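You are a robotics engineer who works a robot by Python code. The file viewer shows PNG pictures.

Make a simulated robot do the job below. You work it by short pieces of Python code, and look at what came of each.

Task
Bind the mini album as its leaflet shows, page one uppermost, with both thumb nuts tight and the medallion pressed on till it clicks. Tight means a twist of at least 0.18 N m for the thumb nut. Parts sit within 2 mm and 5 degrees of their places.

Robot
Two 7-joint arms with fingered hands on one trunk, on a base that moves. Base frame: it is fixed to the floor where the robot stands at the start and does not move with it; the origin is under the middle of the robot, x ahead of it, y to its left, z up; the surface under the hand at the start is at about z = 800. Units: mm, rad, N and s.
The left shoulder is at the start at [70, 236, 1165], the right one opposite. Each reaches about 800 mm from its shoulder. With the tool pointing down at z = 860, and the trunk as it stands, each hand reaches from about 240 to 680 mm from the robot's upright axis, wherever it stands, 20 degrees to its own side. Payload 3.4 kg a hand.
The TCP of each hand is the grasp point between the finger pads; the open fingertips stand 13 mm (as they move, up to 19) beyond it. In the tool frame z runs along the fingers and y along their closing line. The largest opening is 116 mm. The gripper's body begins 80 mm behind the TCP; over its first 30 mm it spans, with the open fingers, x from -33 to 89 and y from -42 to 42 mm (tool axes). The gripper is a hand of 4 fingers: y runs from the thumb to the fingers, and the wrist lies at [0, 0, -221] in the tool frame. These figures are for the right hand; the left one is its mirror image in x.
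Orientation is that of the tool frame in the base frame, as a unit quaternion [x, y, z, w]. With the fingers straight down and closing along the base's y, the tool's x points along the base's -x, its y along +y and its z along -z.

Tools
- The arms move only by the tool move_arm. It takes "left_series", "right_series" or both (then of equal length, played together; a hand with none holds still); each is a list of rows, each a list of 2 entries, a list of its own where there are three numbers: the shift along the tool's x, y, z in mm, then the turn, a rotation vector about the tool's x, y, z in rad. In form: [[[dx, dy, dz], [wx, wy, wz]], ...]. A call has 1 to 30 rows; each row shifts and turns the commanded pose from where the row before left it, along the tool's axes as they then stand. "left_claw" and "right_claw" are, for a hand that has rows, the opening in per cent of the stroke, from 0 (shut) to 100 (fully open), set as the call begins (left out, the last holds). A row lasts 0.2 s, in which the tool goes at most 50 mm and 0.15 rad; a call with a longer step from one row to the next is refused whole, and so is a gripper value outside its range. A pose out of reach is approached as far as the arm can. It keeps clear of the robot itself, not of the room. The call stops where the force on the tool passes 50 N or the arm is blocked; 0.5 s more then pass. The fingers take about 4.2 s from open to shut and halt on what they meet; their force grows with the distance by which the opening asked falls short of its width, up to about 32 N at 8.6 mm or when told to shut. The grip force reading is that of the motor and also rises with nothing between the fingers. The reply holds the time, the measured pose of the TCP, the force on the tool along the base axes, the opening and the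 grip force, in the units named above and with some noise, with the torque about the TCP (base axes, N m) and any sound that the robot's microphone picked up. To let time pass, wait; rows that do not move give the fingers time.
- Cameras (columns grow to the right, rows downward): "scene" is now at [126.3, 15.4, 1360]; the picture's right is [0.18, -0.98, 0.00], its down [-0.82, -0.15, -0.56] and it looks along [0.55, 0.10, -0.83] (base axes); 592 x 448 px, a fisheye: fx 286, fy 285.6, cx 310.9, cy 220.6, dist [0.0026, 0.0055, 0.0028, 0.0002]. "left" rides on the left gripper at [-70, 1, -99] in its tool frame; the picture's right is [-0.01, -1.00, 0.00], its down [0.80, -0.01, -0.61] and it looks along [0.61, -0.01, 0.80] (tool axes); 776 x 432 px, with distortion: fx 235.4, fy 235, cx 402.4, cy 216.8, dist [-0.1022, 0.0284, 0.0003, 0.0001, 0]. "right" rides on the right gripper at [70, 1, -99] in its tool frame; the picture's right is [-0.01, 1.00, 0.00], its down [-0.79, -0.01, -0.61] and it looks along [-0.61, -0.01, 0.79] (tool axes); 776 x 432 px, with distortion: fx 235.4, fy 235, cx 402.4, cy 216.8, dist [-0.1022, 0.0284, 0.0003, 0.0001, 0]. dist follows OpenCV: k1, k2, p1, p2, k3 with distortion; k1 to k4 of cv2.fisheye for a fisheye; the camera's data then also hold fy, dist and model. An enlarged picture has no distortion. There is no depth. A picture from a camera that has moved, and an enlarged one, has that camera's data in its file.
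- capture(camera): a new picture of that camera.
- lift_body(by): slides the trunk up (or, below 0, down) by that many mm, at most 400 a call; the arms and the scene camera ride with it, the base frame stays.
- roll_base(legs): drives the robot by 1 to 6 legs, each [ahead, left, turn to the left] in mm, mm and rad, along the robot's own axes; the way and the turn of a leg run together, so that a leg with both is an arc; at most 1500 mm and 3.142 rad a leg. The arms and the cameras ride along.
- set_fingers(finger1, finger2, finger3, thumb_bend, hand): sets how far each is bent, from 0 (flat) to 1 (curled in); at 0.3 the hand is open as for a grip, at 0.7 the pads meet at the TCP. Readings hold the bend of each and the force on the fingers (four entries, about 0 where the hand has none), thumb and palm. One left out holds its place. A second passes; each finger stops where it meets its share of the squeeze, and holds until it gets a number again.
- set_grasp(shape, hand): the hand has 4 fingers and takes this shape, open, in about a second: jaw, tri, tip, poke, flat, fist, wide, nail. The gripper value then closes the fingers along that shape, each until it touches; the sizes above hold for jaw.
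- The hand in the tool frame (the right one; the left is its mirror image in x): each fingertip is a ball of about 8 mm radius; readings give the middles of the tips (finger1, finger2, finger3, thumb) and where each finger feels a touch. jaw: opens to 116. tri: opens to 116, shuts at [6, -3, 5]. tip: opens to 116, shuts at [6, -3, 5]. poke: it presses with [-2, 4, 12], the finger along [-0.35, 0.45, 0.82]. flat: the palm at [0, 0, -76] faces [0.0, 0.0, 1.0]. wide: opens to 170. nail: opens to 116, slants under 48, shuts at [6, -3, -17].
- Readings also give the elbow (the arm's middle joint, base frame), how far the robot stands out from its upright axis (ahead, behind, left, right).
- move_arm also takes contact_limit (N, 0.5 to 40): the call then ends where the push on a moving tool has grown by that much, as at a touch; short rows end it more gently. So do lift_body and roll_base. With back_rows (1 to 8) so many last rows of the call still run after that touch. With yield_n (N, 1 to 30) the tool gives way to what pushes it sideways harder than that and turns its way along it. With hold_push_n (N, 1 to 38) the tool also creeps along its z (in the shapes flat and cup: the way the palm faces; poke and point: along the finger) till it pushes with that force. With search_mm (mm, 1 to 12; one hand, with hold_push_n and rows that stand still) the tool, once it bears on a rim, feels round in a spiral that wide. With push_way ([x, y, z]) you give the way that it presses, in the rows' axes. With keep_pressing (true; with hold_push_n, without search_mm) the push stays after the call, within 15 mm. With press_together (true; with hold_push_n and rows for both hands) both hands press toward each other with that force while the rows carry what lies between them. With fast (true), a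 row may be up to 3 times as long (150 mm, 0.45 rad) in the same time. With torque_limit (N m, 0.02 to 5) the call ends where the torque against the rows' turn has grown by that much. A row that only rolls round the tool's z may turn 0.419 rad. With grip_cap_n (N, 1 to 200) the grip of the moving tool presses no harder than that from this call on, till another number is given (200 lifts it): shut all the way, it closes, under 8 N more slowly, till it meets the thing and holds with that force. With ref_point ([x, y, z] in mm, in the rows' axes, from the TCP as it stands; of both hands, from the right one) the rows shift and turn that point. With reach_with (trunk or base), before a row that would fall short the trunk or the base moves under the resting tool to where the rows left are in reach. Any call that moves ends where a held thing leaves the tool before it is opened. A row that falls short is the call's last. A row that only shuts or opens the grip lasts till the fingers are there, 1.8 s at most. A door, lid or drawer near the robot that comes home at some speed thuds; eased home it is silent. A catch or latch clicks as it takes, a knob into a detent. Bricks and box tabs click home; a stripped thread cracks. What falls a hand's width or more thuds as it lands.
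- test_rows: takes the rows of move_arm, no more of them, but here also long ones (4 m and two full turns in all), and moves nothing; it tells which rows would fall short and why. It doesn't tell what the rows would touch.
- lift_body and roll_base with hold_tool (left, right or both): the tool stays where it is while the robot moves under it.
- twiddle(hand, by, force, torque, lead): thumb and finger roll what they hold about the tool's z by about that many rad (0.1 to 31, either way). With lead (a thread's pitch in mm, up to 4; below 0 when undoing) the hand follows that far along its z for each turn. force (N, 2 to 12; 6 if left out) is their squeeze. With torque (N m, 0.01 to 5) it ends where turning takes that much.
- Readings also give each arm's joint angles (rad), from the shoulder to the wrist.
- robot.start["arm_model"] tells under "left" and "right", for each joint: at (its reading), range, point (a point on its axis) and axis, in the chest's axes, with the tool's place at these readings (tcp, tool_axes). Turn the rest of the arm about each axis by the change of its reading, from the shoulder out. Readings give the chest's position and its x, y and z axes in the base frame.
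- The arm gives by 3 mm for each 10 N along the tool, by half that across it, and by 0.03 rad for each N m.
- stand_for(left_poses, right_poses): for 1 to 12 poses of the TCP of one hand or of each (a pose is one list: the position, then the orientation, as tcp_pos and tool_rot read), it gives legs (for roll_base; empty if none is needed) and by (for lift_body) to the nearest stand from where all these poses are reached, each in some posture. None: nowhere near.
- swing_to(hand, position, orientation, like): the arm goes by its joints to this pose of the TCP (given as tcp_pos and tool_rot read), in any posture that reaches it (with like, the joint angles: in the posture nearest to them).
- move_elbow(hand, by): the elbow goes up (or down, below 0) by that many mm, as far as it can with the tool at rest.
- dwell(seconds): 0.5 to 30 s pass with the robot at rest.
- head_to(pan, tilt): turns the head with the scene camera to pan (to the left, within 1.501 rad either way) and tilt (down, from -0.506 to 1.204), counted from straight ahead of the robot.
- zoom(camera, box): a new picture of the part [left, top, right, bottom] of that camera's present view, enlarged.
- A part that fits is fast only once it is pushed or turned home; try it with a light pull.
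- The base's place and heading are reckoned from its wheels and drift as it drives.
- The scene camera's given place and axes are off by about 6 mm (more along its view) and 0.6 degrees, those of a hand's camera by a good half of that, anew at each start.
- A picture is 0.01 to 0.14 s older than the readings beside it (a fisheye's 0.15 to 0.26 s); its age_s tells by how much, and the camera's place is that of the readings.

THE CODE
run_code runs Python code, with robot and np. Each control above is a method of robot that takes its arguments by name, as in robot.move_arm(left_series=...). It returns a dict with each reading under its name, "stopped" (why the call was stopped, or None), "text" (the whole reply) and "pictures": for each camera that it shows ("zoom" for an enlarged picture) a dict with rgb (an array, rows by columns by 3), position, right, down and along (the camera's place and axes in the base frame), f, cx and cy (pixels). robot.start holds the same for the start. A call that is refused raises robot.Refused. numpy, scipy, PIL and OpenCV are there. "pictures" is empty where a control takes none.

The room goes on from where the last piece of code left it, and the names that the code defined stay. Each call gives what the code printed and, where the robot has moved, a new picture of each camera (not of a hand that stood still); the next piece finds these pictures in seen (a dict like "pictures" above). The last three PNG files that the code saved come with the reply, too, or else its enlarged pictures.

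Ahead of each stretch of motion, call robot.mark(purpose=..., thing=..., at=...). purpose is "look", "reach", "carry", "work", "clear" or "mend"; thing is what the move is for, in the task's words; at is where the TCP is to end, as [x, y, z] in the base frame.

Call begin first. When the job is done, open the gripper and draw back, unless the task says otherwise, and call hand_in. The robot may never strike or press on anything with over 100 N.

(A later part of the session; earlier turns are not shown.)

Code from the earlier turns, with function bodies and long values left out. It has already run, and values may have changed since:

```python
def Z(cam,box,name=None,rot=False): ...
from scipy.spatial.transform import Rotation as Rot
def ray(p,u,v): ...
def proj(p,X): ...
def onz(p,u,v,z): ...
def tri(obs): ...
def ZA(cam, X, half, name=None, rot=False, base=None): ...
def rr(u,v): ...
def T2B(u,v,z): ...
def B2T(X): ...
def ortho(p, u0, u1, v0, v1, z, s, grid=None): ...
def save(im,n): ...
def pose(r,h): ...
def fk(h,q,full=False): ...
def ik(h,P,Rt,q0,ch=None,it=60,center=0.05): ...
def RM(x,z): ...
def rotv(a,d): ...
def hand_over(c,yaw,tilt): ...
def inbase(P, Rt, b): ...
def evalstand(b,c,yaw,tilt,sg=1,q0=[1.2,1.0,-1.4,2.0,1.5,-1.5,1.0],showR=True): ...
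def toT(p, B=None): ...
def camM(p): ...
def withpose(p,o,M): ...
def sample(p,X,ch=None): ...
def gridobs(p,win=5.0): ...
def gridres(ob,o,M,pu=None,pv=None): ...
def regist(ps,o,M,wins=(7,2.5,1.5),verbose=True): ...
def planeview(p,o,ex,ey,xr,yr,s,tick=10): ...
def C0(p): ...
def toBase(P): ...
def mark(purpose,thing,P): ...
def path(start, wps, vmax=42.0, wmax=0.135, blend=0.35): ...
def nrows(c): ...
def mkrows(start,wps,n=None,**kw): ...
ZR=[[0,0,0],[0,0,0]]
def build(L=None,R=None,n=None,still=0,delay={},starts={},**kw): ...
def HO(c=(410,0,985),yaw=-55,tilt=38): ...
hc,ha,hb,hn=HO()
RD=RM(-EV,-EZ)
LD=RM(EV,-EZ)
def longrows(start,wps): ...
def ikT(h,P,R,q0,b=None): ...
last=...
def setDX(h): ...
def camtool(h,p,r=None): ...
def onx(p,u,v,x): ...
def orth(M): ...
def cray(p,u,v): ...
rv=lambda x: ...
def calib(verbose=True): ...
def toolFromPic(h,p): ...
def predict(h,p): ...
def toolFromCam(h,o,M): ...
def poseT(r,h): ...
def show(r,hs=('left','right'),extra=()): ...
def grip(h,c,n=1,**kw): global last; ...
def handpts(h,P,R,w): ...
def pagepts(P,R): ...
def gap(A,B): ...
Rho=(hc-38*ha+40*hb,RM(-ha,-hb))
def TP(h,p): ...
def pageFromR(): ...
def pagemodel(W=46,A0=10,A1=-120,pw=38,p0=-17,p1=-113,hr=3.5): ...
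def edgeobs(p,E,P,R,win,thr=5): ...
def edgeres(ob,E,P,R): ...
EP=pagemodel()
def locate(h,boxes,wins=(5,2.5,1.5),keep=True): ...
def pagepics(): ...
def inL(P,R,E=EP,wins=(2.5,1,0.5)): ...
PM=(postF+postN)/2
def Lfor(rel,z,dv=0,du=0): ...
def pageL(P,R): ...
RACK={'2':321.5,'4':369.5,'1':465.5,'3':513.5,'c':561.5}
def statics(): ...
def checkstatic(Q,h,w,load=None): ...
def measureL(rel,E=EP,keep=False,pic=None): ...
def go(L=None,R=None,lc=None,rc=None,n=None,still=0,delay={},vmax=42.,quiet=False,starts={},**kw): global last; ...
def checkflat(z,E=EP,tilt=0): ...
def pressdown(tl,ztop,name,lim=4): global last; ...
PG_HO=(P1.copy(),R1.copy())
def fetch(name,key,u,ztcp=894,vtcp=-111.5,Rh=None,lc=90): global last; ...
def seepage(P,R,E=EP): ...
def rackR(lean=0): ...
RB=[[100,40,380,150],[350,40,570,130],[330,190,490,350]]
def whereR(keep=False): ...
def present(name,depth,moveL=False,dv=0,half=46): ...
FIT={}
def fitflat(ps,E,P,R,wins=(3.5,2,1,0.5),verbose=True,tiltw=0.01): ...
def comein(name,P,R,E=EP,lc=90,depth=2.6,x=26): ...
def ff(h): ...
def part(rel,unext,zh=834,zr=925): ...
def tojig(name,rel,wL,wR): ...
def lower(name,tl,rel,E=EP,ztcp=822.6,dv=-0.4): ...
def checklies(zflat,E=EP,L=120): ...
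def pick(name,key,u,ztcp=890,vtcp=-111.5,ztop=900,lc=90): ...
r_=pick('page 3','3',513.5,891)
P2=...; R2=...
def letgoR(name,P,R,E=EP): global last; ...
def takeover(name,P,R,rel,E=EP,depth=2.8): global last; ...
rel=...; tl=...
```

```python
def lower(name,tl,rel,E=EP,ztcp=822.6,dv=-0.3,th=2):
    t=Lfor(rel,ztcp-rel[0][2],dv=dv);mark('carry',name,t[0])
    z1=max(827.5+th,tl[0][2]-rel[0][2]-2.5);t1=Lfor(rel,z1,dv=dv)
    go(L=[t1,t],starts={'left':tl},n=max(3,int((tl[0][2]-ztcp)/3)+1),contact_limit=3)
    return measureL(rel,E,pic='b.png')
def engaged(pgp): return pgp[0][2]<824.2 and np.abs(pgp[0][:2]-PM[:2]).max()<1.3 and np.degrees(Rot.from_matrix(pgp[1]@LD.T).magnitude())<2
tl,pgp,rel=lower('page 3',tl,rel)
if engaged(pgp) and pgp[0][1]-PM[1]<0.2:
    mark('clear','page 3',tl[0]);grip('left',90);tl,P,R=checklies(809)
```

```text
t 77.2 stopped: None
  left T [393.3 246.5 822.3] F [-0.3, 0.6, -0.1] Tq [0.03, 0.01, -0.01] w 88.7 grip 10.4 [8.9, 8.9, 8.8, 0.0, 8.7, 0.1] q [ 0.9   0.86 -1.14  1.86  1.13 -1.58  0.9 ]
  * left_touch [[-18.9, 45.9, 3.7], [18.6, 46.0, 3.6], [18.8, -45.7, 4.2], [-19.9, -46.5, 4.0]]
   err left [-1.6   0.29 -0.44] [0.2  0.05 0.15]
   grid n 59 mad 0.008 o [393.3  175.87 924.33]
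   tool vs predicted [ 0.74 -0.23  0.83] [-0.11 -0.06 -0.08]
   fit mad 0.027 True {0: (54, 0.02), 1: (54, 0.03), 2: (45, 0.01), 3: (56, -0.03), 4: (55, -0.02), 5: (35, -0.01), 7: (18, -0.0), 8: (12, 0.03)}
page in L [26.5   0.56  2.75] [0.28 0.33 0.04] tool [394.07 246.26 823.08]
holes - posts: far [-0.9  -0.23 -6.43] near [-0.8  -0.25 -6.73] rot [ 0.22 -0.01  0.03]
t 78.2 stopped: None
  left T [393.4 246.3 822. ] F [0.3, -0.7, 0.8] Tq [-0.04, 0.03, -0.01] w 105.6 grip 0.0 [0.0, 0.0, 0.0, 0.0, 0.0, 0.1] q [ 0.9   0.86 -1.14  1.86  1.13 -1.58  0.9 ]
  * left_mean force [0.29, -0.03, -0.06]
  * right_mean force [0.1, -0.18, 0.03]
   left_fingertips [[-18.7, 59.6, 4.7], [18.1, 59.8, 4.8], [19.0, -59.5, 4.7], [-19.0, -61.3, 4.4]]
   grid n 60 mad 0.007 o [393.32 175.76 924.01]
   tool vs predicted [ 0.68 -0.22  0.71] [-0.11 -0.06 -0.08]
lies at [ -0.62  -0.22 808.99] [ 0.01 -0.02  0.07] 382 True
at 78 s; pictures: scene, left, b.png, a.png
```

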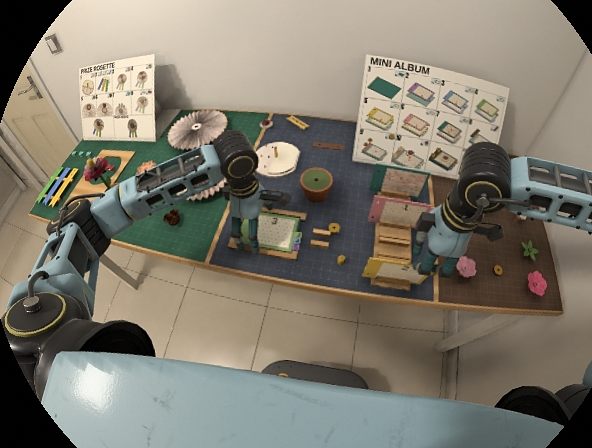

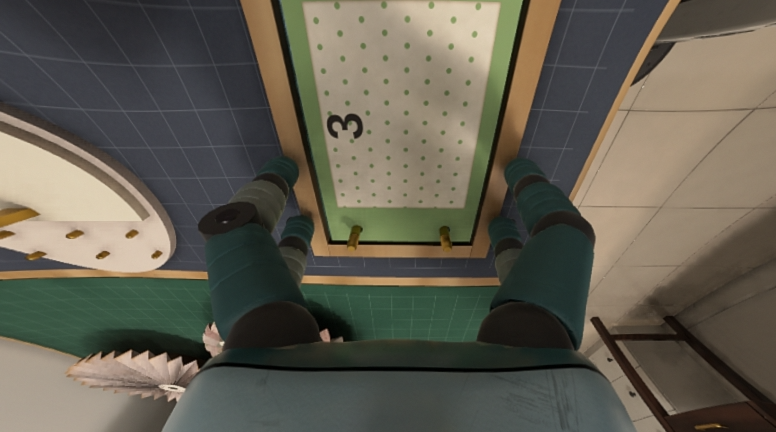

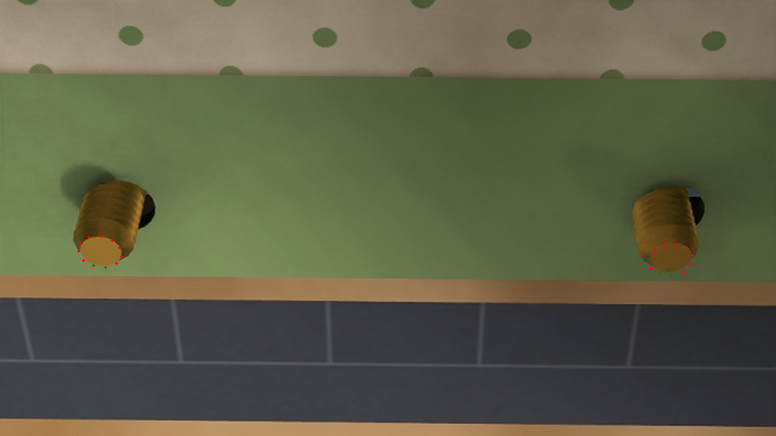

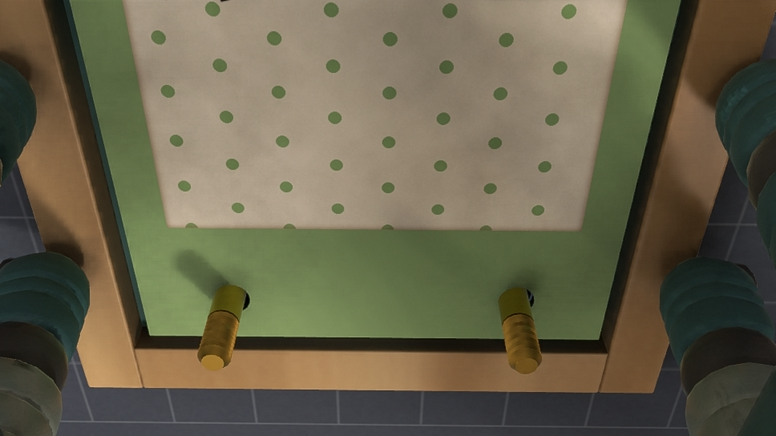

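```python
r_=pick('page 2','2',320.3,890)
if r_ and present('page 2',r_[0],True,r_[1]):
    P1,R1=seepage(*PG_HO)
    if FIT['ok']: P2,R2,rel=comein('page 2',P1,R1,depth=2.8)
p=Z('right',[330,170,480,360],'a.png')
```

```text
grid n 100 mad 0.021 o [ 318.15 -178.54 1021.57]
   tool vs predicted [ 0.09 -0.62 -0.15] [-0.03  0.01 -0.04]
R [ 319.41 -111.1   925.66] [ 0.14 -0.12 -0.04]
t 79.8 stopped: None
  left T [396.5 240.4 865.9] F [0.0, 0.1, 0.2] Tq [0.0, 0.02, -0.02] w 105.6 grip 0.0 [0.1, 0.0, 0.0, 0.0, 0.0, 0.1] q [ 0.96  0.85 -1.09  1.9   1.2  -1.68  0.93]
  right T [ 321.1 -109.3  891.1] F [-0.6, 0.0, 0.5] Tq [0.02, 0.02, 0.0] w 13.5 grip 0.0 [0.0, 0.0, 0.0, 0.1, 0.0, 0.0] q [ 1.92  0.83 -2.12  2.2  -1.54  1.2   1.3 ]
   err left [ 2.44 -0.68  0.94] [-0.1  -0.38  0.07]
   err right [0.79 2.19 1.11] [ 0.17 -0.03 -0.01]
t 81.1 stopped: None
  right T [ 321.4 -110.   891.5] F [-0.4, -0.3, -0.3] Tq [0.03, -0.01, 0.0] w 0.0 grip 16.4 [14.3, 14.0, 13.8, 0.0, 14.5, 0.0] q [ 1.92  0.83 -2.12  2.2  -1.54  1.2   1.3 ]
  * left_mean force [0.02, 0.01, -0.18]
  * right_mean force [-0.15, 0.02, 0.57]
  * right_touch [[19.4, 1.2, 4.2], [-19.2, 0.6, 3.5], [-18.6, -0.8, 4.1], [17.8, -0.7, 4.1]]
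   right_fingertips [[18.9, 5.9, 4.1], [-19.2, 6.5, 4.5], [-19.0, -5.9, 4.4], [17.8, -6.2, 4.0]]
   grid n 89 mad 0.018 o [ 320.51 -177.72  986.14]
   tool vs predicted [ 0.22 -0.36 -1.26] [-0.02 -0.01 -0.06]
R [ 321.66 -110.33  890.2 ] [ 0.11 -0.03 -0.06]
t 82.7 stopped: None
  right T [ 321.1 -111.   911.6] F [0.3, -0.4, -0.2] Tq [-0.04, 0.0, 0.03] w 0.3 grip 15.9 [14.5, 14.0, 14.0, 0.1, 14.7, 0.1] q [ 1.96  0.84 -2.09  2.21 -1.49  1.24  1.29]
  * right_touch [[19.1, 1.0, 4.0], [-18.6, 1.0, 3.6], [-19.5, -1.0, 3.7], [18.2, -1.5, 3.4]]
   err right [-0.52 -0.71  1.42] [0.07 0.01 0.01]
gaps [30.2  9.  72.5]
t 86.0 stopped: None
  left T [ 406.6   54.1 1021.4] F [0.0, 1.1, 0.3] Tq [-0.02, -0.02, -0.01] w 105.6 grip 0.0 [0.0, 0.0, 0.0, 0.1, 0.0, 0.0] q [ 0.94  0.83 -0.96  2.26  1.06 -1.03  0.32]
  right T [ 392.8  -38.7 1012.8] F [0.0, 0.0, -0.4] Tq [0.02, -0.02, -0.01] w 0.0 grip 16.1 [13.4, 13.8, 14.0, 0.1, 13.1, 0.0] q [ 1.88  0.7  -1.92  1.56 -0.66  1.34  1.64]
  * right_touch [[19.1, 1.0, 3.7], [-19.2, 1.4, 3.3], [-19.0, -1.2, 3.8], [18.8, -1.4, 4.1]]
   err left [-1.81  0.79  0.27] [-0.07  0.12  0.03]
   err right [ 0.06  0.93 -1.14] [-0.07  0.13  0.1 ]
   fit mad 0.090 True {0: (44, 0.16), 1: (44, 0.22), 2: (87, -0.01), 3: (54, -0.07), 4: (45, -0.14), 5: (59, -0.06), 6: (28, -0.09), 7: (41, -0.03), 8: (42, -0.05)}
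page [453.28  32.29 985.94] [ 0.03  1.91 -0.56]
t 87.5 stopped: None
  left T [430.   17.5 988.2] F [-0.4, 0.5, 0.4] Tq [-0.01, 0.06, 0.0] w 105.6 grip 0.0 [0.0, 0.0, 0.0, 0.0, 0.1, 0.0] q [ 0.92  0.68 -1.05  2.13  0.88 -1.01  0.36]
  * right_touch [[18.9, 0.6, 3.9], [-20.1, 1.0, 4.2], [-19.1, -1.9, 4.5], [18.6, -1.3, 4.2]]
   err left [-1.07 -1.16  0.56] [-0.24  0.02 -0.24]
   fit mad 0.063 True {0: (42, 0.1), 1: (70, 0.03), 2: (45, 0.01), 3: (41, -0.1), 4: (34, -0.19), 5: (34, -0.06), 7: (24, -0.01), 8: (18, -0.03)}
page in L [27.53 -0.14  3.25] [ 0.31 -0.24  0.28]
at 88 s; pictures: scene, right, left, b.png, a.png
```

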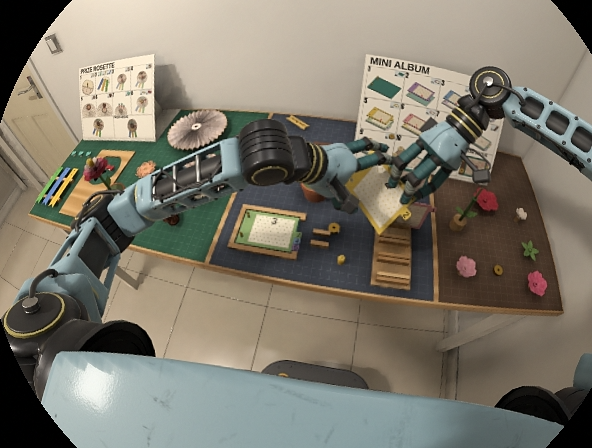

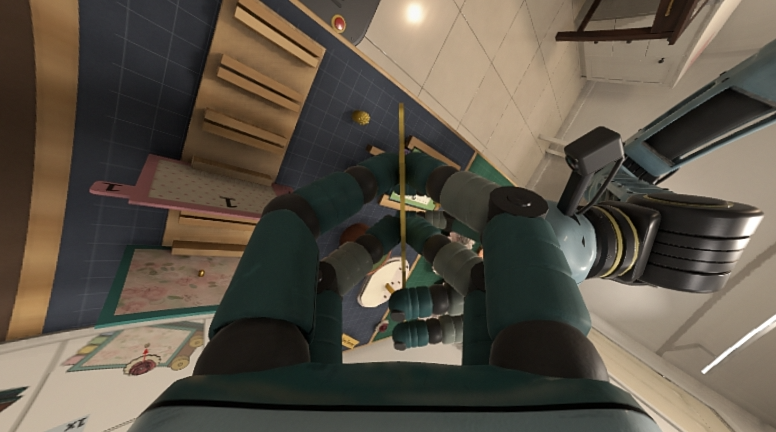

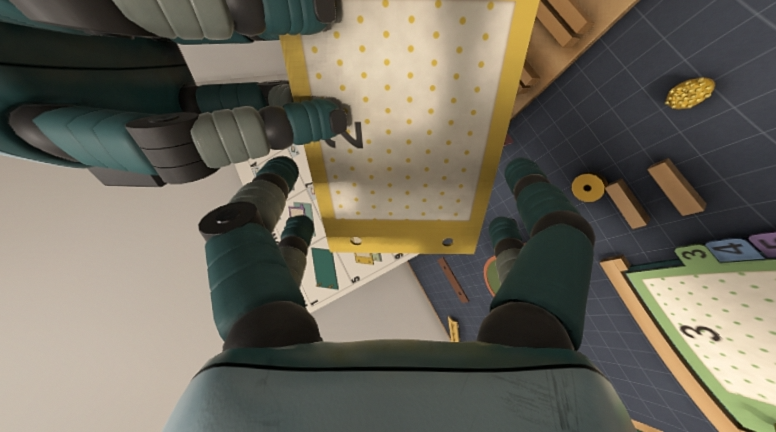

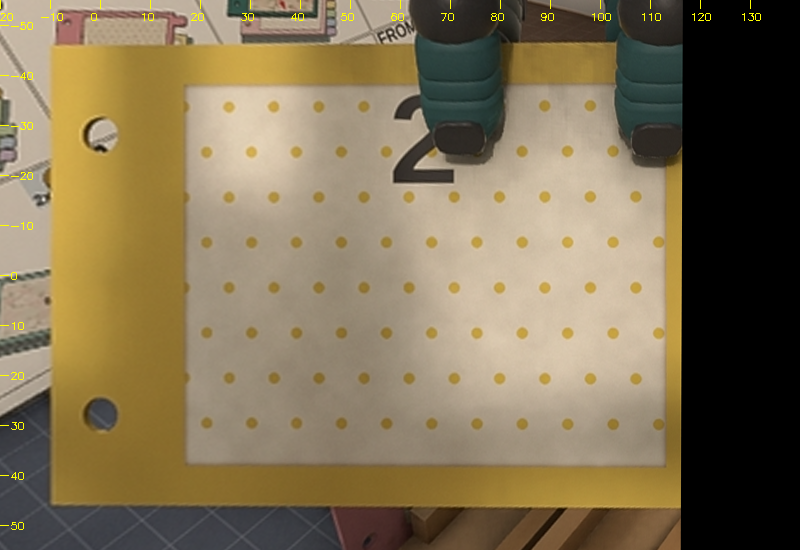

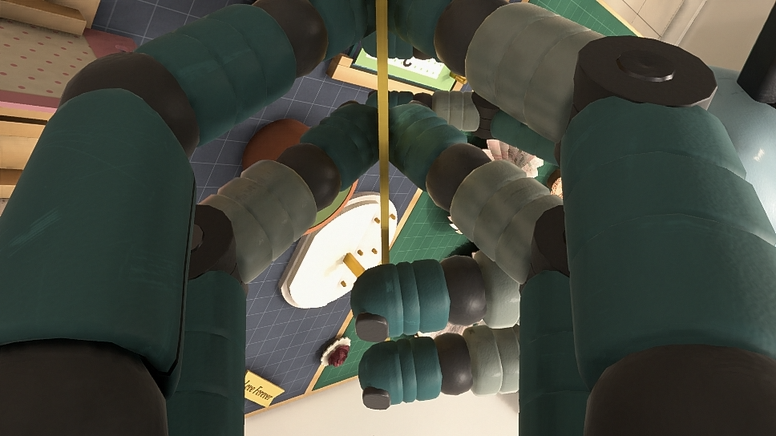

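```python
EP2=pagemodel(pw=37.8,p0=-17.15,p1=-112.85)
P2,R2,rel=inL(P2,R2,EP2)
rel=takeover('page 2',P2,R2,rel,EP2)
if rel and tojig('page 2',rel,*part(rel,465.2)):
    tl,pgp,rel=measureL(rel,EP2,pic='a.png')
```

```text
fit mad 0.024 True {0: (53, -0.0), 1: (70, 0.0), 2: (44, 0.02), 3: (42, -0.01), 4: (56, -0.01), 5: (35, -0.02), 6: (5, 0.03), 7: (24, 0.01), 8: (18, -0.01)}
page in L [27.61 -0.12  3.3 ] [ 0.37 -0.49  0.23]
t 89.0 stopped: None
  left T [429.7  17.7 988. ] F [0.3, 0.7, 0.3] Tq [-0.01, -0.02, -0.01] w 88.6 grip 9.9 [7.9, 8.0, 8.7, 0.1, 7.9, 0.0] q [ 0.92  0.68 -1.05  2.14  0.87 -1.01  0.36]
  * left_mean force [0.0, 0.01, 0.18]
  * left_touch [[-19.0, 45.7, 4.6], [18.4, 45.7, 4.2], [19.3, -46.2, 4.4], [-18.7, -45.8, 4.2]]
  * right_mean force [-0.17, -0.12, 0.07]
  * right_touch [[19.4, 0.8, 3.5], [-19.1, 1.0, 3.5], [-19.3, -0.4, 3.8], [19.0, -0.9, 4.0]]
t 90.0 stopped: None
  right T [ 392.9  -39.  1012.8] F [-0.1, -0.1, 0.1] Tq [-0.03, 0.02, 0.01] w 14.2 grip 0.0 [0.0, 0.0, 0.0, 0.0, 0.0, 0.0] q [ 1.88  0.7  -1.92  1.56 -0.66  1.34  1.64]
  * left_mean force [-0.13, 0.1, -0.01]
  * left_touch [[-18.8, 46.0, 3.7], [19.9, 45.3, 3.6], [19.5, -45.9, 4.0], [-19.0, -46.0, 3.6]]
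  * right_mean force [0.13, -0.45, 0.49]
   right_fingertips [[18.6, 13.5, 4.2], [-18.7, 14.2, 3.2], [-18.9, -14.6, 3.8], [17.7, -13.9, 3.0]]
   fit mad 0.031 True {0: (39, -0.0), 1: (58, 0.0), 2: (42, 0.01), 3: (48, -0.03), 4: (55, -0.02), 5: (34, -0.0), 6: (22, 0.03), 7: (23, 0.01), 8: (19, -0.01)}
page in L [27.82  0.97  3.04] [ 0.55 -0.2   0.51]
gaps [17.6  4.7 33.   8.1] 18
t 94.2 stopped: None
  left T [394.1 247.8 835.2] F [-0.3, -0.6, 0.1] Tq [0.0, 0.03, -0.01] w 88.6 grip 10.0 [8.4, 8.5, 8.7, 0.1, 7.9, 0.0] q [ 0.87  0.84 -1.06  1.88  1.12 -1.66  0.91]
  right T [ 465.  -110.9  923.6] F [0.8, -0.2, -0.3] Tq [0.01, 0.01, -0.03] w 14.6 grip 0.0 [0.0, 0.0, 0.0, 0.0, 0.0, 0.1] q [ 1.86  0.59 -2.02  1.57 -1.32  1.29  0.9 ]
  * left_touch [[-18.7, 46.0, 4.6], [19.6, 46.0, 3.8], [18.5, -46.4, 4.2], [-18.5, -45.8, 4.1]]
   err left [-0.61  2.63 -1.73] [0.49 0.15 0.28]
   err right [-0.23  0.59 -1.43] [ 0.1   0.08 -0.47]
   grid n 61 mad 0.011 o [394.57 176.21 936.59]
   tool vs predicted [0.7  0.15 1.07] [-0.05 -0.02 -0.11]
   fit mad 0.032 True {0: (53, 0.01), 1: (58, 0.0), 2: (45, 0.04), 3: (55, -0.02), 4: (55, -0.03), 5: (35, -0.05), 6: (22, 0.01), 7: (24, 0.0), 8: (24, 0.01)}
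page in L [27.81  1.01  2.92] [ 0.57 -0.04  0.49] tool [394.82 247.94 836.28]
holes - posts: far [-0.    2.87  6.88] near [0.1  2.7  6.73] rot [0.6  0.15 0.19]
at 94 s; pictures: scene, right, left, a.png
```

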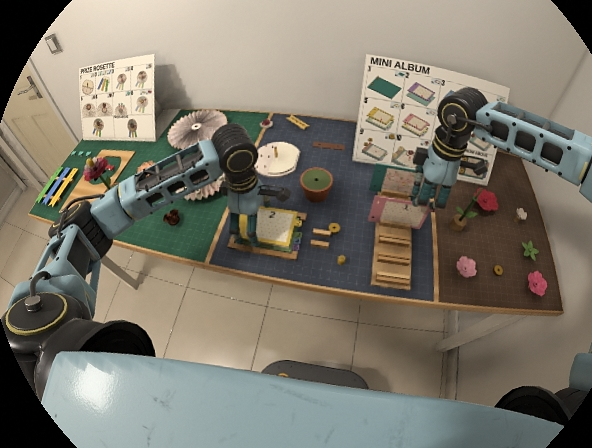

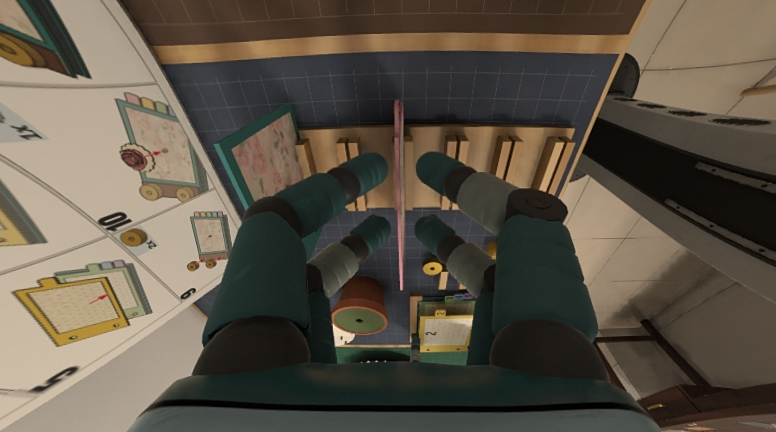

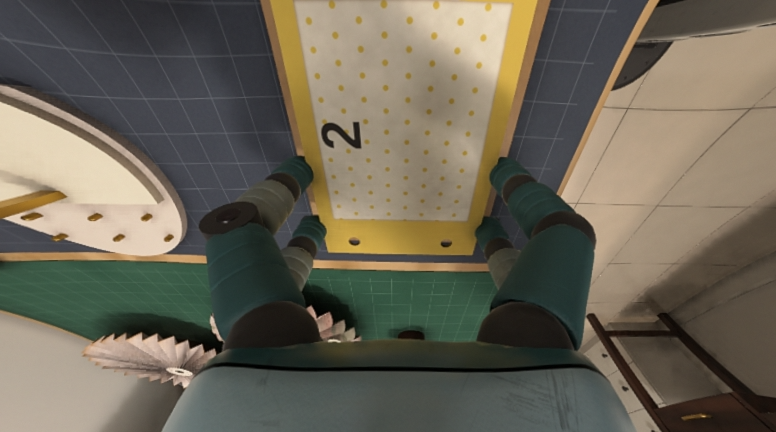

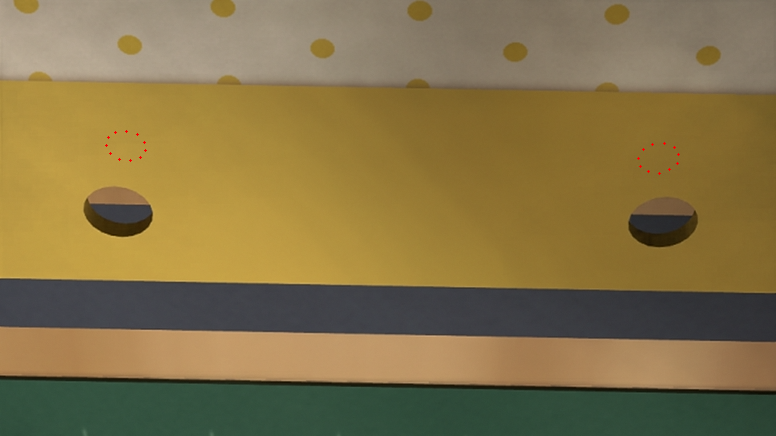

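```python
def place(name,zflat,E=EP,th=2,L=120):
    global tl,pgp,rel
    for i in range(2):
        if np.linalg.norm(pgp[0][:2]-PM[:2]-[0,-0.3])<1.2: break
        t=Lfor(rel,828.5+th,dv=-0.3);mark('carry',name,t[0]);go(L=[t],starts={'left':tl},n=2);tl,pgp,rel=measureL(rel,E)
    tl,pgp,rel=lower(name,tl,rel,E,th=th)
    if engaged(pgp) and pgp[0][1]-PM[1]<0.2:
        mark('clear',name,tl[0]);grip('left',90 if th==2 else 95);tl,P,R=checklies(zflat,E,L);return P,R
res_=place('page 2',811,EP2)
```

```text
t 95.0 stopped: None
  left T [395.4 245.  832.2] F [0.3, 0.4, -0.4] Tq [0.0, -0.02, 0.01] w 88.6 grip 10.2 [8.5, 8.4, 8.7, 0.0, 8.0, 0.0] q [ 0.86  0.84 -1.06  1.87  1.12 -1.64  0.9 ]
  * left_touch [[-19.0, 46.5, 4.2], [18.5, 46.3, 4.3], [18.9, -46.0, 4.1], [-19.3, -45.8, 4.2]]
   err left [ 0.74  0.16 -1.17] [-0.06  0.21 -0.19]
   grid n 72 mad 0.007 o [394.4  174.71 934.66]
   tool vs predicted [-0.25  0.39  1.43] [ 0.1  -0.1   0.03]
   fit mad 0.030 True {0: (53, 0.01), 1: (58, 0.0), 2: (45, 0.04), 3: (55, -0.03), 4: (54, -0.03), 5: (37, -0.05), 6: (22, 0.01), 7: (24, 0.01), 8: (24, -0.0)}
page in L [27.81  1.01  2.92] [ 0.57 -0.04  0.49] tool [395.17 245.43 833.65]
holes - posts: far [0.52 0.17 3.99] near [0.62 0.34 3.81] rot [ 0.03  0.11 -0.16]
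t 96.1 stopped: None
  left T [394.7 244.4 821.9] F [0.7, 0.0, 0.5] Tq [-0.02, 0.06, 0.03] w 88.6 grip 9.6 [8.4, 8.5, 9.1, 0.0, 8.8, 0.0] q [ 0.85  0.83 -1.08  1.86  1.1  -1.62  0.9 ]
  * left_touch [[-18.6, 45.8, 4.2], [18.9, 45.6, 4.0], [19.2, -45.6, 5.1], [-18.8, -46.8, 3.5]]
   err left [ 0.07 -0.47 -0.71] [ 0.05  0.17 -0.25]
   grid n 65 mad 0.008 o [394.06 173.51 924.01]
   tool vs predicted [ 0.26 -0.3   1.04] [-0.09 -0.06 -0.05]
   fit mad 0.030 True {0: (53, 0.01), 1: (57, 0.01), 2: (43, 0.04), 3: (55, -0.03), 4: (55, -0.03), 5: (35, -0.04), 6: (24, 0.0), 7: (15, -0.01), 8: (15, 0.0)}
page in L [27.83  1.    2.86] [0.56 0.04 0.48] tool [395.  244.1 822.9]
holes - posts: far [ 0.41 -1.21 -6.72] near [ 0.51 -0.92 -6.93] rot [ 0.04  0.08 -0.28]
t 97.1 stopped: None
  left T [394.8 244.3 822. ] F [0.2, -0.4, 0.0] Tq [0.01, 0.04, -0.04] w 105.8 grip 0.1 [0.1, 0.0, 0.0, 0.0, 0.3, 0.1] q [ 0.85  0.83 -1.08  1.86  1.1  -1.62  0.9 ]
  * left_mean force [0.05, 0.19, 0.49]
  * right_mean force [0.06, 0.11, -0.01]
   left_fingertips [[-19.1, 59.7, 5.5], [19.4, 60.3, 4.8], [19.3, -61.6, 5.4], [-19.7, -60.3, 5.3]]
   grid n 64 mad 0.009 o [394.   173.42 923.27]
   tool vs predicted [ 0.22 -0.3   0.2 ] [-0.09 -0.05 -0.06]
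lies at [  0.11  -0.67 811.08] [ 0.04 -0.03 -0.13] 399 True
at 97 s; pictures: scene, left, b.png, a.png
```

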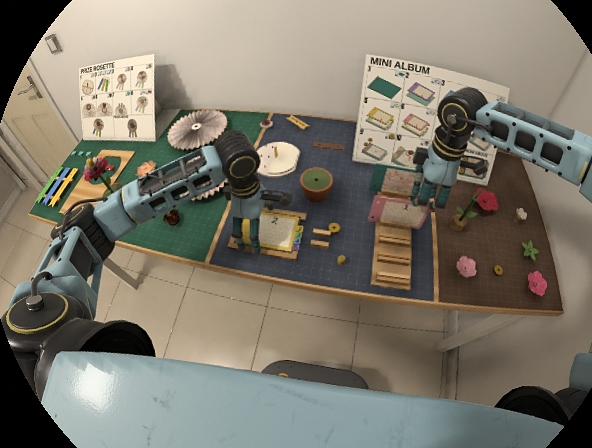

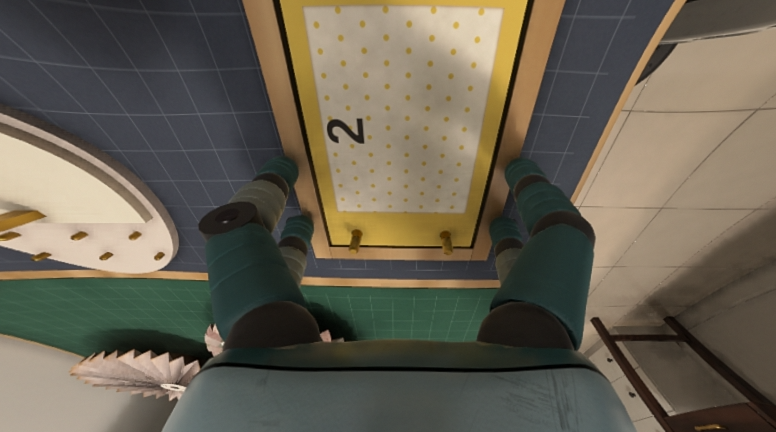

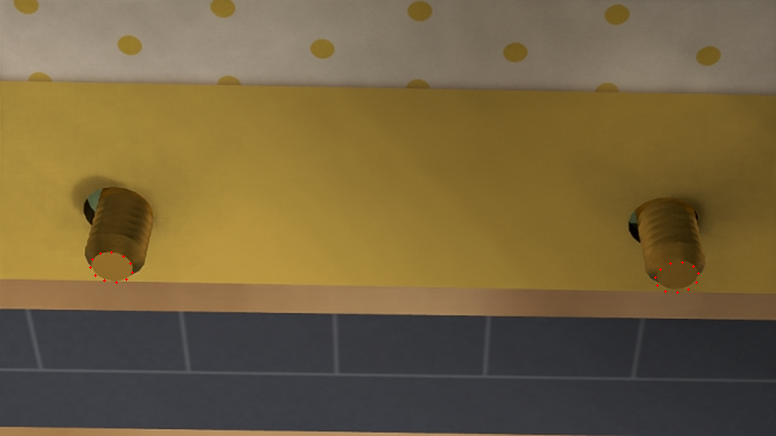

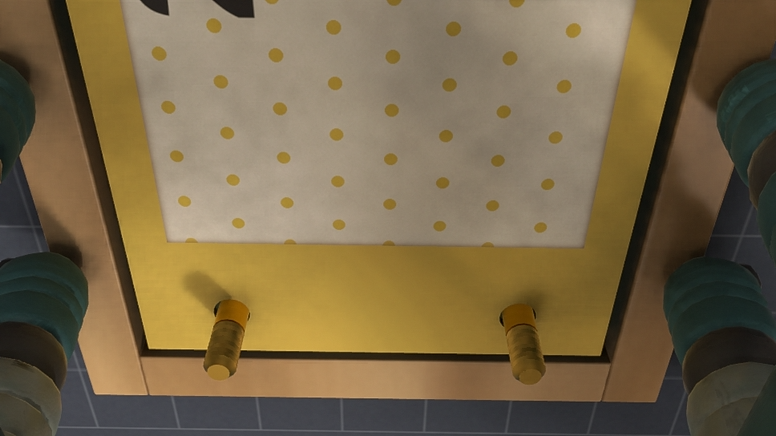

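```python
o_,M_,_=locate('right',RB,keep=True);pCov=withpose(Z('right',[195,90,345,240],'c.png'),o_,M_)
r_=pick('page 1','1',465.2,890)
if r_ and present('page 1',r_[0],True,r_[1]):
    P1,R1=seepage(*PG_HO)
    if FIT['ok']: P2,R2,rel=comein('page 1',P1,R1,depth=2.8)
p=Z('right',[330,170,480,360],'a.png')
```

```text
grid n 140 mad 0.019 o [ 462.79 -179.12 1019.87]
   tool vs predicted [-0.97 -1.03 -0.25] [-0.08 -0.01  0.02]
   grid n 139 mad 0.020 o [ 462.84 -179.11 1019.88]
   tool vs predicted [-0.94 -1.03 -0.24] [-0.08  0.    0.02]
R [ 464.28 -111.85  923.85] [ 0.04  0.08 -0.47]
t 98.5 stopped: None
  left T [395.4 236.7 865.2] F [0.1, -0.2, 0.1] Tq [-0.01, -0.03, 0.04] w 105.8 grip 0.0 [0.0, 0.0, 0.0, 0.1, 0.0, 0.1] q [ 0.91  0.83 -1.03  1.91  1.16 -1.72  0.93]
  right T [ 466.  -110.9  890.6] F [0.6, 0.9, -0.5] Tq [-0.02, -0.01, 0.01] w 14.6 grip 0.0 [0.1, 0.0, 0.0, 0.0, 0.0, 0.0] q [ 1.82  0.56 -2.07  1.54 -1.34  1.22  0.89]
   err left [ 0.42 -2.25  0.15] [ 0.08 -0.57  0.14]
   err right [0.79 0.56 0.6 ] [0.05 0.17 0.09]
t 99.9 stopped: None
  right T [ 466.  -110.9  890.6] F [0.5, 0.0, 0.0] Tq [-0.01, -0.01, 0.0] w 0.4 grip 16.1 [13.2, 13.1, 13.2, 0.0, 13.2, 0.1] q [ 1.82  0.56 -2.07  1.54 -1.34  1.22  0.89]
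  * left_mean force [0.14, 0.17, 0.1]
  * right_mean force [0.04, 0.08, 0.28]
  * right_touch [[19.6, 0.2, 3.8], [-18.3, 1.0, 4.2], [-19.3, -0.3, 3.7], [17.9, -0.7, 3.8]]
   right_fingertips [[19.5, 5.8, 3.9], [-18.4, 6.5, 4.3], [-18.9, -5.7, 3.8], [17.5, -6.8, 3.8]]
   grid n 111 mad 0.019 o [ 464.78 -179.12  986.69]
   tool vs predicted [-0.51 -1.    0.06] [-0.    0.   -0.08]
R [ 465.49 -111.87  890.64] [0.03 0.17 0.02]
t 101.6 stopped: None
  right T [ 465.9 -112.2  911.7] F [-0.4, -1.0, 0.4] Tq [0.02, 0.01, 0.02] w 0.5 grip 16.1 [13.3, 13.7, 13.5, 0.0, 13.4, 0.1] q [ 1.85  0.58 -2.05  1.56 -1.32  1.26  0.88]
  * right_touch [[20.2, 1.2, 3.4], [-18.5, 0.6, 4.0], [-18.2, -1.5, 3.9], [18.4, -0.8, 4.2]]
   err right [ 0.38 -0.33  1.05] [ 0.01 -0.11  0.  ]
gaps [42.2 10.5 72.8]
t 104.8 stopped: None
  left T [ 409.8   56.2 1020.9] F [0.2, 0.0, 0.6] Tq [0.02, -0.01, 0.0] w 105.8 grip 0.1 [0.0, 0.0, 0.0, 0.0, 0.0, 0.1] q [ 0.9   0.81 -0.91  2.26  1.05 -1.06  0.31]
  right T [ 390.7  -39.4 1014. ] F [-0.1, 1.3, -0.4] Tq [-0.02, 0.01, 0.02] w 0.5 grip 15.9 [13.3, 13.5, 13.6, 0.1, 13.4, 0.0] q [ 1.88  0.71 -1.91  1.57 -0.67  1.35  1.64]
  * right_touch [[18.9, 1.0, 4.0], [-19.5, 0.6, 4.1], [-19.3, -1.0, 3.3], [17.5, -1.3, 4.3]]
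   err left [ 1.4   2.91 -0.3 ] [0.13 0.34 0.49]
   err right [-0.96  1.36 -0.3 ] [-0.35  0.07  0.21]
   fit mad 0.112 False {0: (47, 0.11), 1: (62, 0.13), 2: (76, 0.01), 3: (37, -0.16), 4: (43, -0.17), 5: (58, -0.05), 7: (45, -0.02), 8: (43, -0.03)}
page [454.85  32.3  985.52] [ 0.63  1.99 -0.26]
at 105 s; pictures: scene, right, left, c.png, b.png, a.png
```

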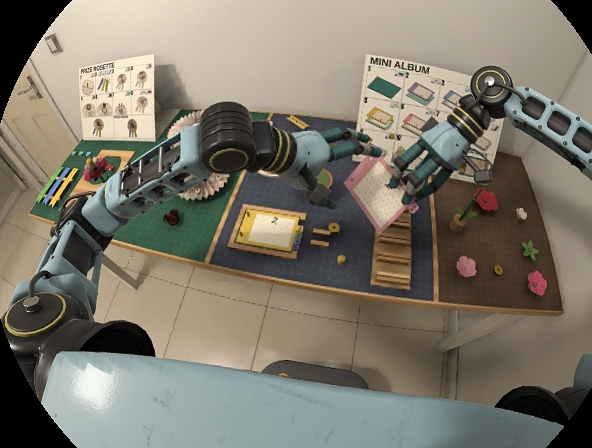

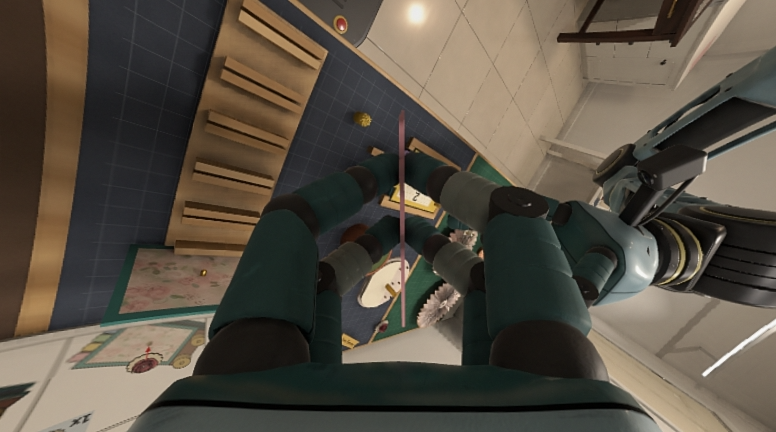

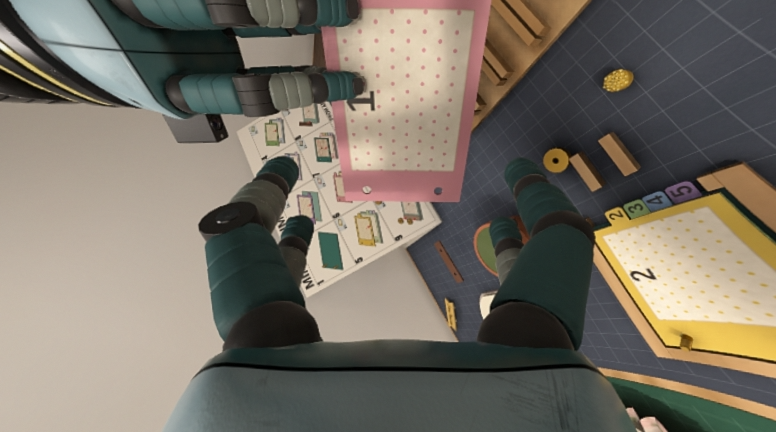

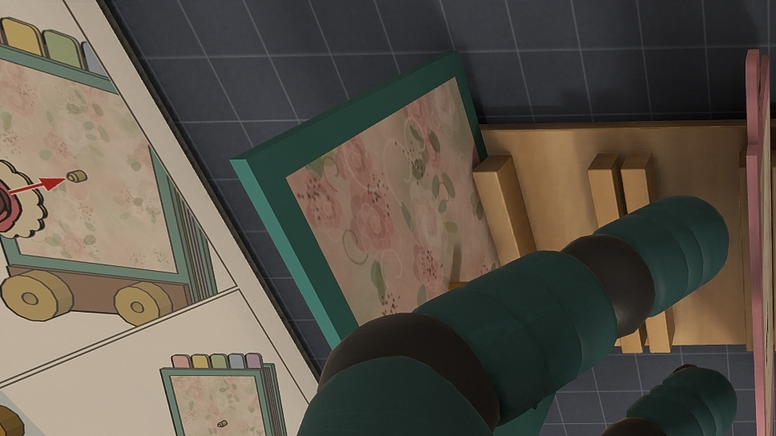

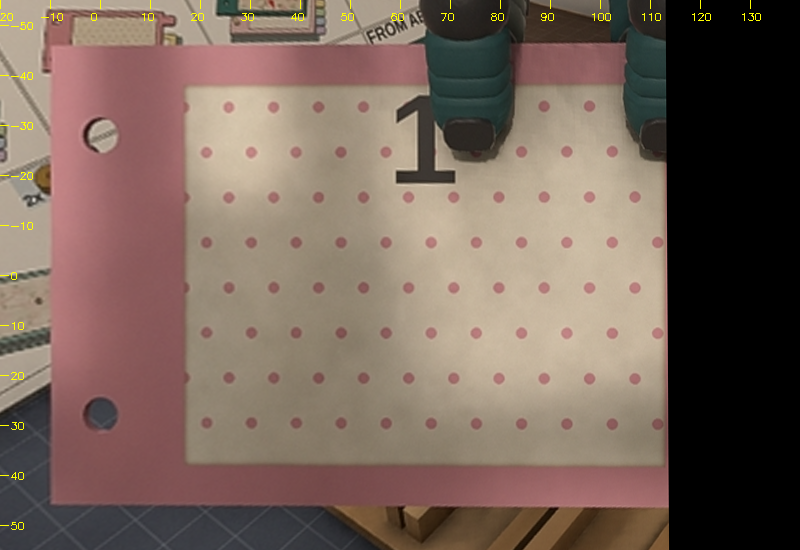

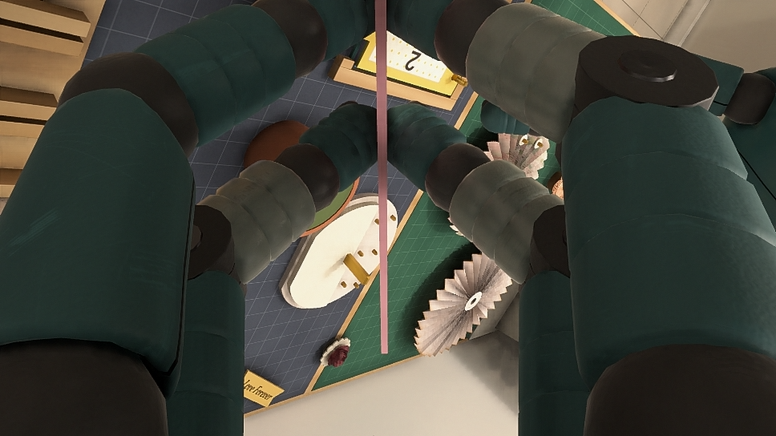

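```python
P1,R1=seepage(P1,R1,EP2)
if FIT['ok']:
    P2,R2,rel=comein('page 1',P1,R1,EP2,depth=2.8)
    if FIT['ok'] and np.abs(rel[0]-[26,0,2.8]).max()<3:
        rel=takeover('page 1',P2,R2,rel,EP2)
        if rel and tojig('page 1',rel,*part(rel,562.5,zr=930)):
            tl,pgp,rel=measureL(rel,EP2,pic='a.png')
```

```text
fit mad 0.075 True {0: (65, 0.06), 1: (89, 0.04), 2: (78, 0.03), 3: (53, -0.07), 4: (55, -0.09), 5: (53, -0.07), 7: (43, -0.03), 8: (43, -0.02)}
page [454.97  32.31 985.45] [ 0.63  1.38 -0.27]
t 106.1 stopped: None
  left T [430.8  16.9 986.7] F [1.6, -0.7, 0.0] Tq [-0.04, 0.0, -0.01] w 105.8 grip 0.0 [0.0, 0.0, 0.0, 0.0, 0.0, 0.0] q [ 0.89  0.65 -1.    2.12  0.9  -1.04  0.31]
  * right_touch [[19.1, 0.3, 3.7], [-19.2, 1.9, 4.3], [-19.4, -1.1, 3.5], [17.3, -0.4, 4.4]]
   err left [-1.8  -2.   -0.51] [-0.2  -0.06 -0.47]
   fit mad 0.051 False {0: (50, 0.03), 1: (71, 0.01), 2: (7, 0.08), 3: (44, -0.07), 4: (48, -0.09), 6: (5, -0.0), 7: (6, 0.0), 8: (7, 0.02)}
page in L [32.69 -1.66  3.49] [ 0.05 -0.02 -0.4 ]
at 106 s; pictures: scene, left, b.png
```

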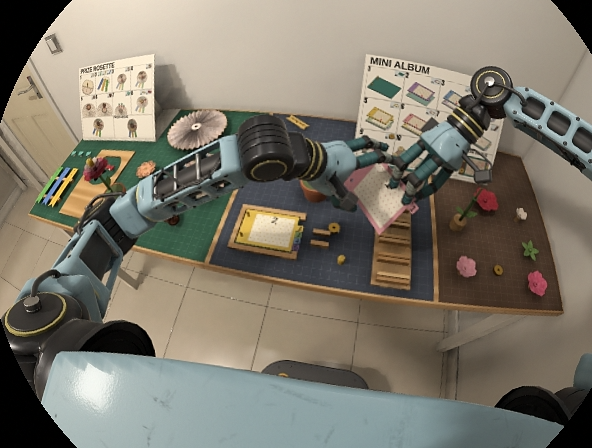

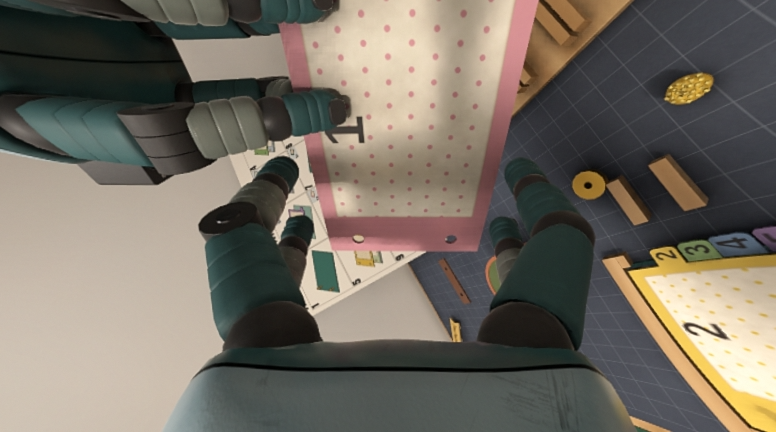

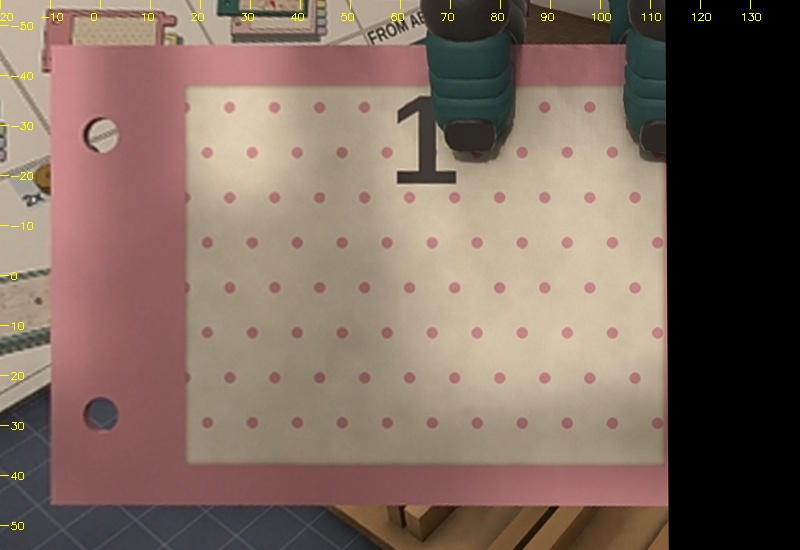

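```python
def bestfit(pp,E,P,R,wins=(2.5,2,1,0.5),offs=(0,-3,3,-6,6)):
    best=None
    for d in offs:
        Pq,Rq=fitflat(pp,E,P+d*R[:,0],R,wins,verbose=False);sc=sum(FIT['n'].values())
        if best is None or sc>best[0]: best=(sc,Pq,Rq)
        if FIT['ok'] and FIT['mad']<0.05: break
    return fitflat(pp,E,best[1],best[2],(0.5,))
def inL(P,R,E=EP,wins=(2.5,1,0.5)):
    pp=pagepics();P,R=bestfit(pp,E,P,R)
    PL,RL=poseT(last,'left');print('page in L',RL.T@(P-PL),np.degrees(Rot.from_matrix(RL.T@R).as_rotvec()));return P,R,(RL.T@(P-PL),RL.T@R)
P2,R2,rel=inL(P1,R1,EP2)
if FIT['ok'] and np.abs(rel[0]-[26,0,2.8]).max()<3:
    rel=takeover('page 1',P2,R2,rel,EP2)
    if rel and tojig('page 1',rel,*part(rel,562.5,zr=930)):
        tl,pgp,rel=measureL(rel,EP2,pic='a.png')
```

```text
fit mad 0.041 True {0: (49, 0.03), 1: (67, 0.01), 2: (42, 0.03), 3: (42, -0.07), 4: (54, -0.07), 5: (32, -0.03), 7: (21, -0.0), 8: (21, -0.0)}
page in L [25.75 -1.57  3.46] [ 0.17  0.01 -0.4 ]
t 107.4 stopped: None
  left T [431.5  18.2 986.7] F [0.6, -0.6, -0.2] Tq [0.04, 0.01, 0.01] w 87.7 grip 10.1 [7.2, 7.2, 7.1, 0.1, 7.1, 0.0] q [ 0.89  0.65 -1.    2.12  0.89 -1.03  0.31]
  * left_mean force [0.28, -0.14, 0.11]
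  * left_touch [[-19.2, 45.3, 4.2], [19.3, 45.8, 3.5], [19.0, -46.6, 3.1], [-18.9, -46.0, 2.7]]
  * right_mean force [0.1, 0.16, -0.35]
  * right_touch [[18.9, 0.2, 3.4], [-19.3, 0.2, 4.2], [-19.5, -1.4, 5.0], [17.9, -0.6, 3.7]]
t 108.8 stopped: None
  right T [ 390.8  -39.7 1014.4] F [-1.0, -0.2, -0.7] Tq [0.03, -0.01, 0.02] w 13.1 grip 0.1 [0.0, 0.0, 0.0, 0.0, 0.0, 0.0] q [ 1.88  0.71 -1.91  1.57 -0.67  1.35  1.64]
  * left_mean force [0.05, 0.24, 0.18]
  * left_touch [[-18.8, 46.3, 2.9], [19.4, 46.0, 4.2], [18.6, -45.9, 2.7], [-19.6, -45.2, 2.9]]
  * right_mean force [-0.17, -0.09, 0.33]
   right_fingertips [[18.9, 14.7, 3.3], [-18.8, 13.3, 4.3], [-19.5, -13.7, 4.1], [18.2, -14.4, 5.0]]
   fit mad 0.045 True {0: (50, 0.04), 1: (54, 0.01), 2: (44, 0.02), 3: (40, -0.08), 4: (50, -0.07), 5: (33, -0.03), 7: (23, 0.0), 8: (21, -0.0)}
page in L [25.77  0.34  2.01] [ 0.58 -0.43 -0.38]
gaps [21.5  8.  34.6 11.8] 18
t 113.0 stopped: None
  left T [393.9 245.2 837.1] F [-0.5, -0.1, -0.6] Tq [0.0, -0.01, 0.0] w 87.0 grip 9.9 [8.5, 8.2, 8.2, 0.1, 8.6, 0.0] q [ 0.83  0.83 -1.02  1.88  1.09 -1.67  0.88]
  right T [ 564.3 -111.8  931. ] F [0.4, 0.4, -0.4] Tq [-0.01, 0.0, 0.01] w 13.0 grip 0.1 [0.1, 0.0, 0.1, 0.0, 0.0, 0.1] q [ 1.74  0.28 -2.01  0.88 -1.18  1.38  0.54]
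  * left_touch [[-18.7, 45.1, 2.6], [19.4, 46.2, 4.1], [18.5, -46.1, 3.2], [-19.0, -46.5, 2.9]]
   err left [-1.01 -2.02  1.24] [-0.03  0.09 -0.14]
   err right [ 1.81 -0.3   0.98] [-0.02 -0.04 -0.27]
   grid n 73 mad 0.007 o [392.27 175.19 935.85]
   tool vs predicted [ 0.25  1.23 -1.84] [-0.03 -0.03 -0.  ]
   fit mad 0.047 True {0: (54, 0.04), 1: (55, 0.01), 2: (45, 0.03), 3: (55, -0.08), 4: (52, -0.09), 5: (30, -0.07), 7: (24, -0.0), 8: (24, -0.01)}
page in L [25.71  0.38  1.96] [ 0.59 -0.37 -0.41] tool [394.19 246.43 835.22]
holes - posts: far [-0.71 -0.91  6.67] near [-0.61 -0.78  6.45] rot [ 0.01  0.07 -0.11]
at 113 s; pictures: scene, right, left, a.png
```

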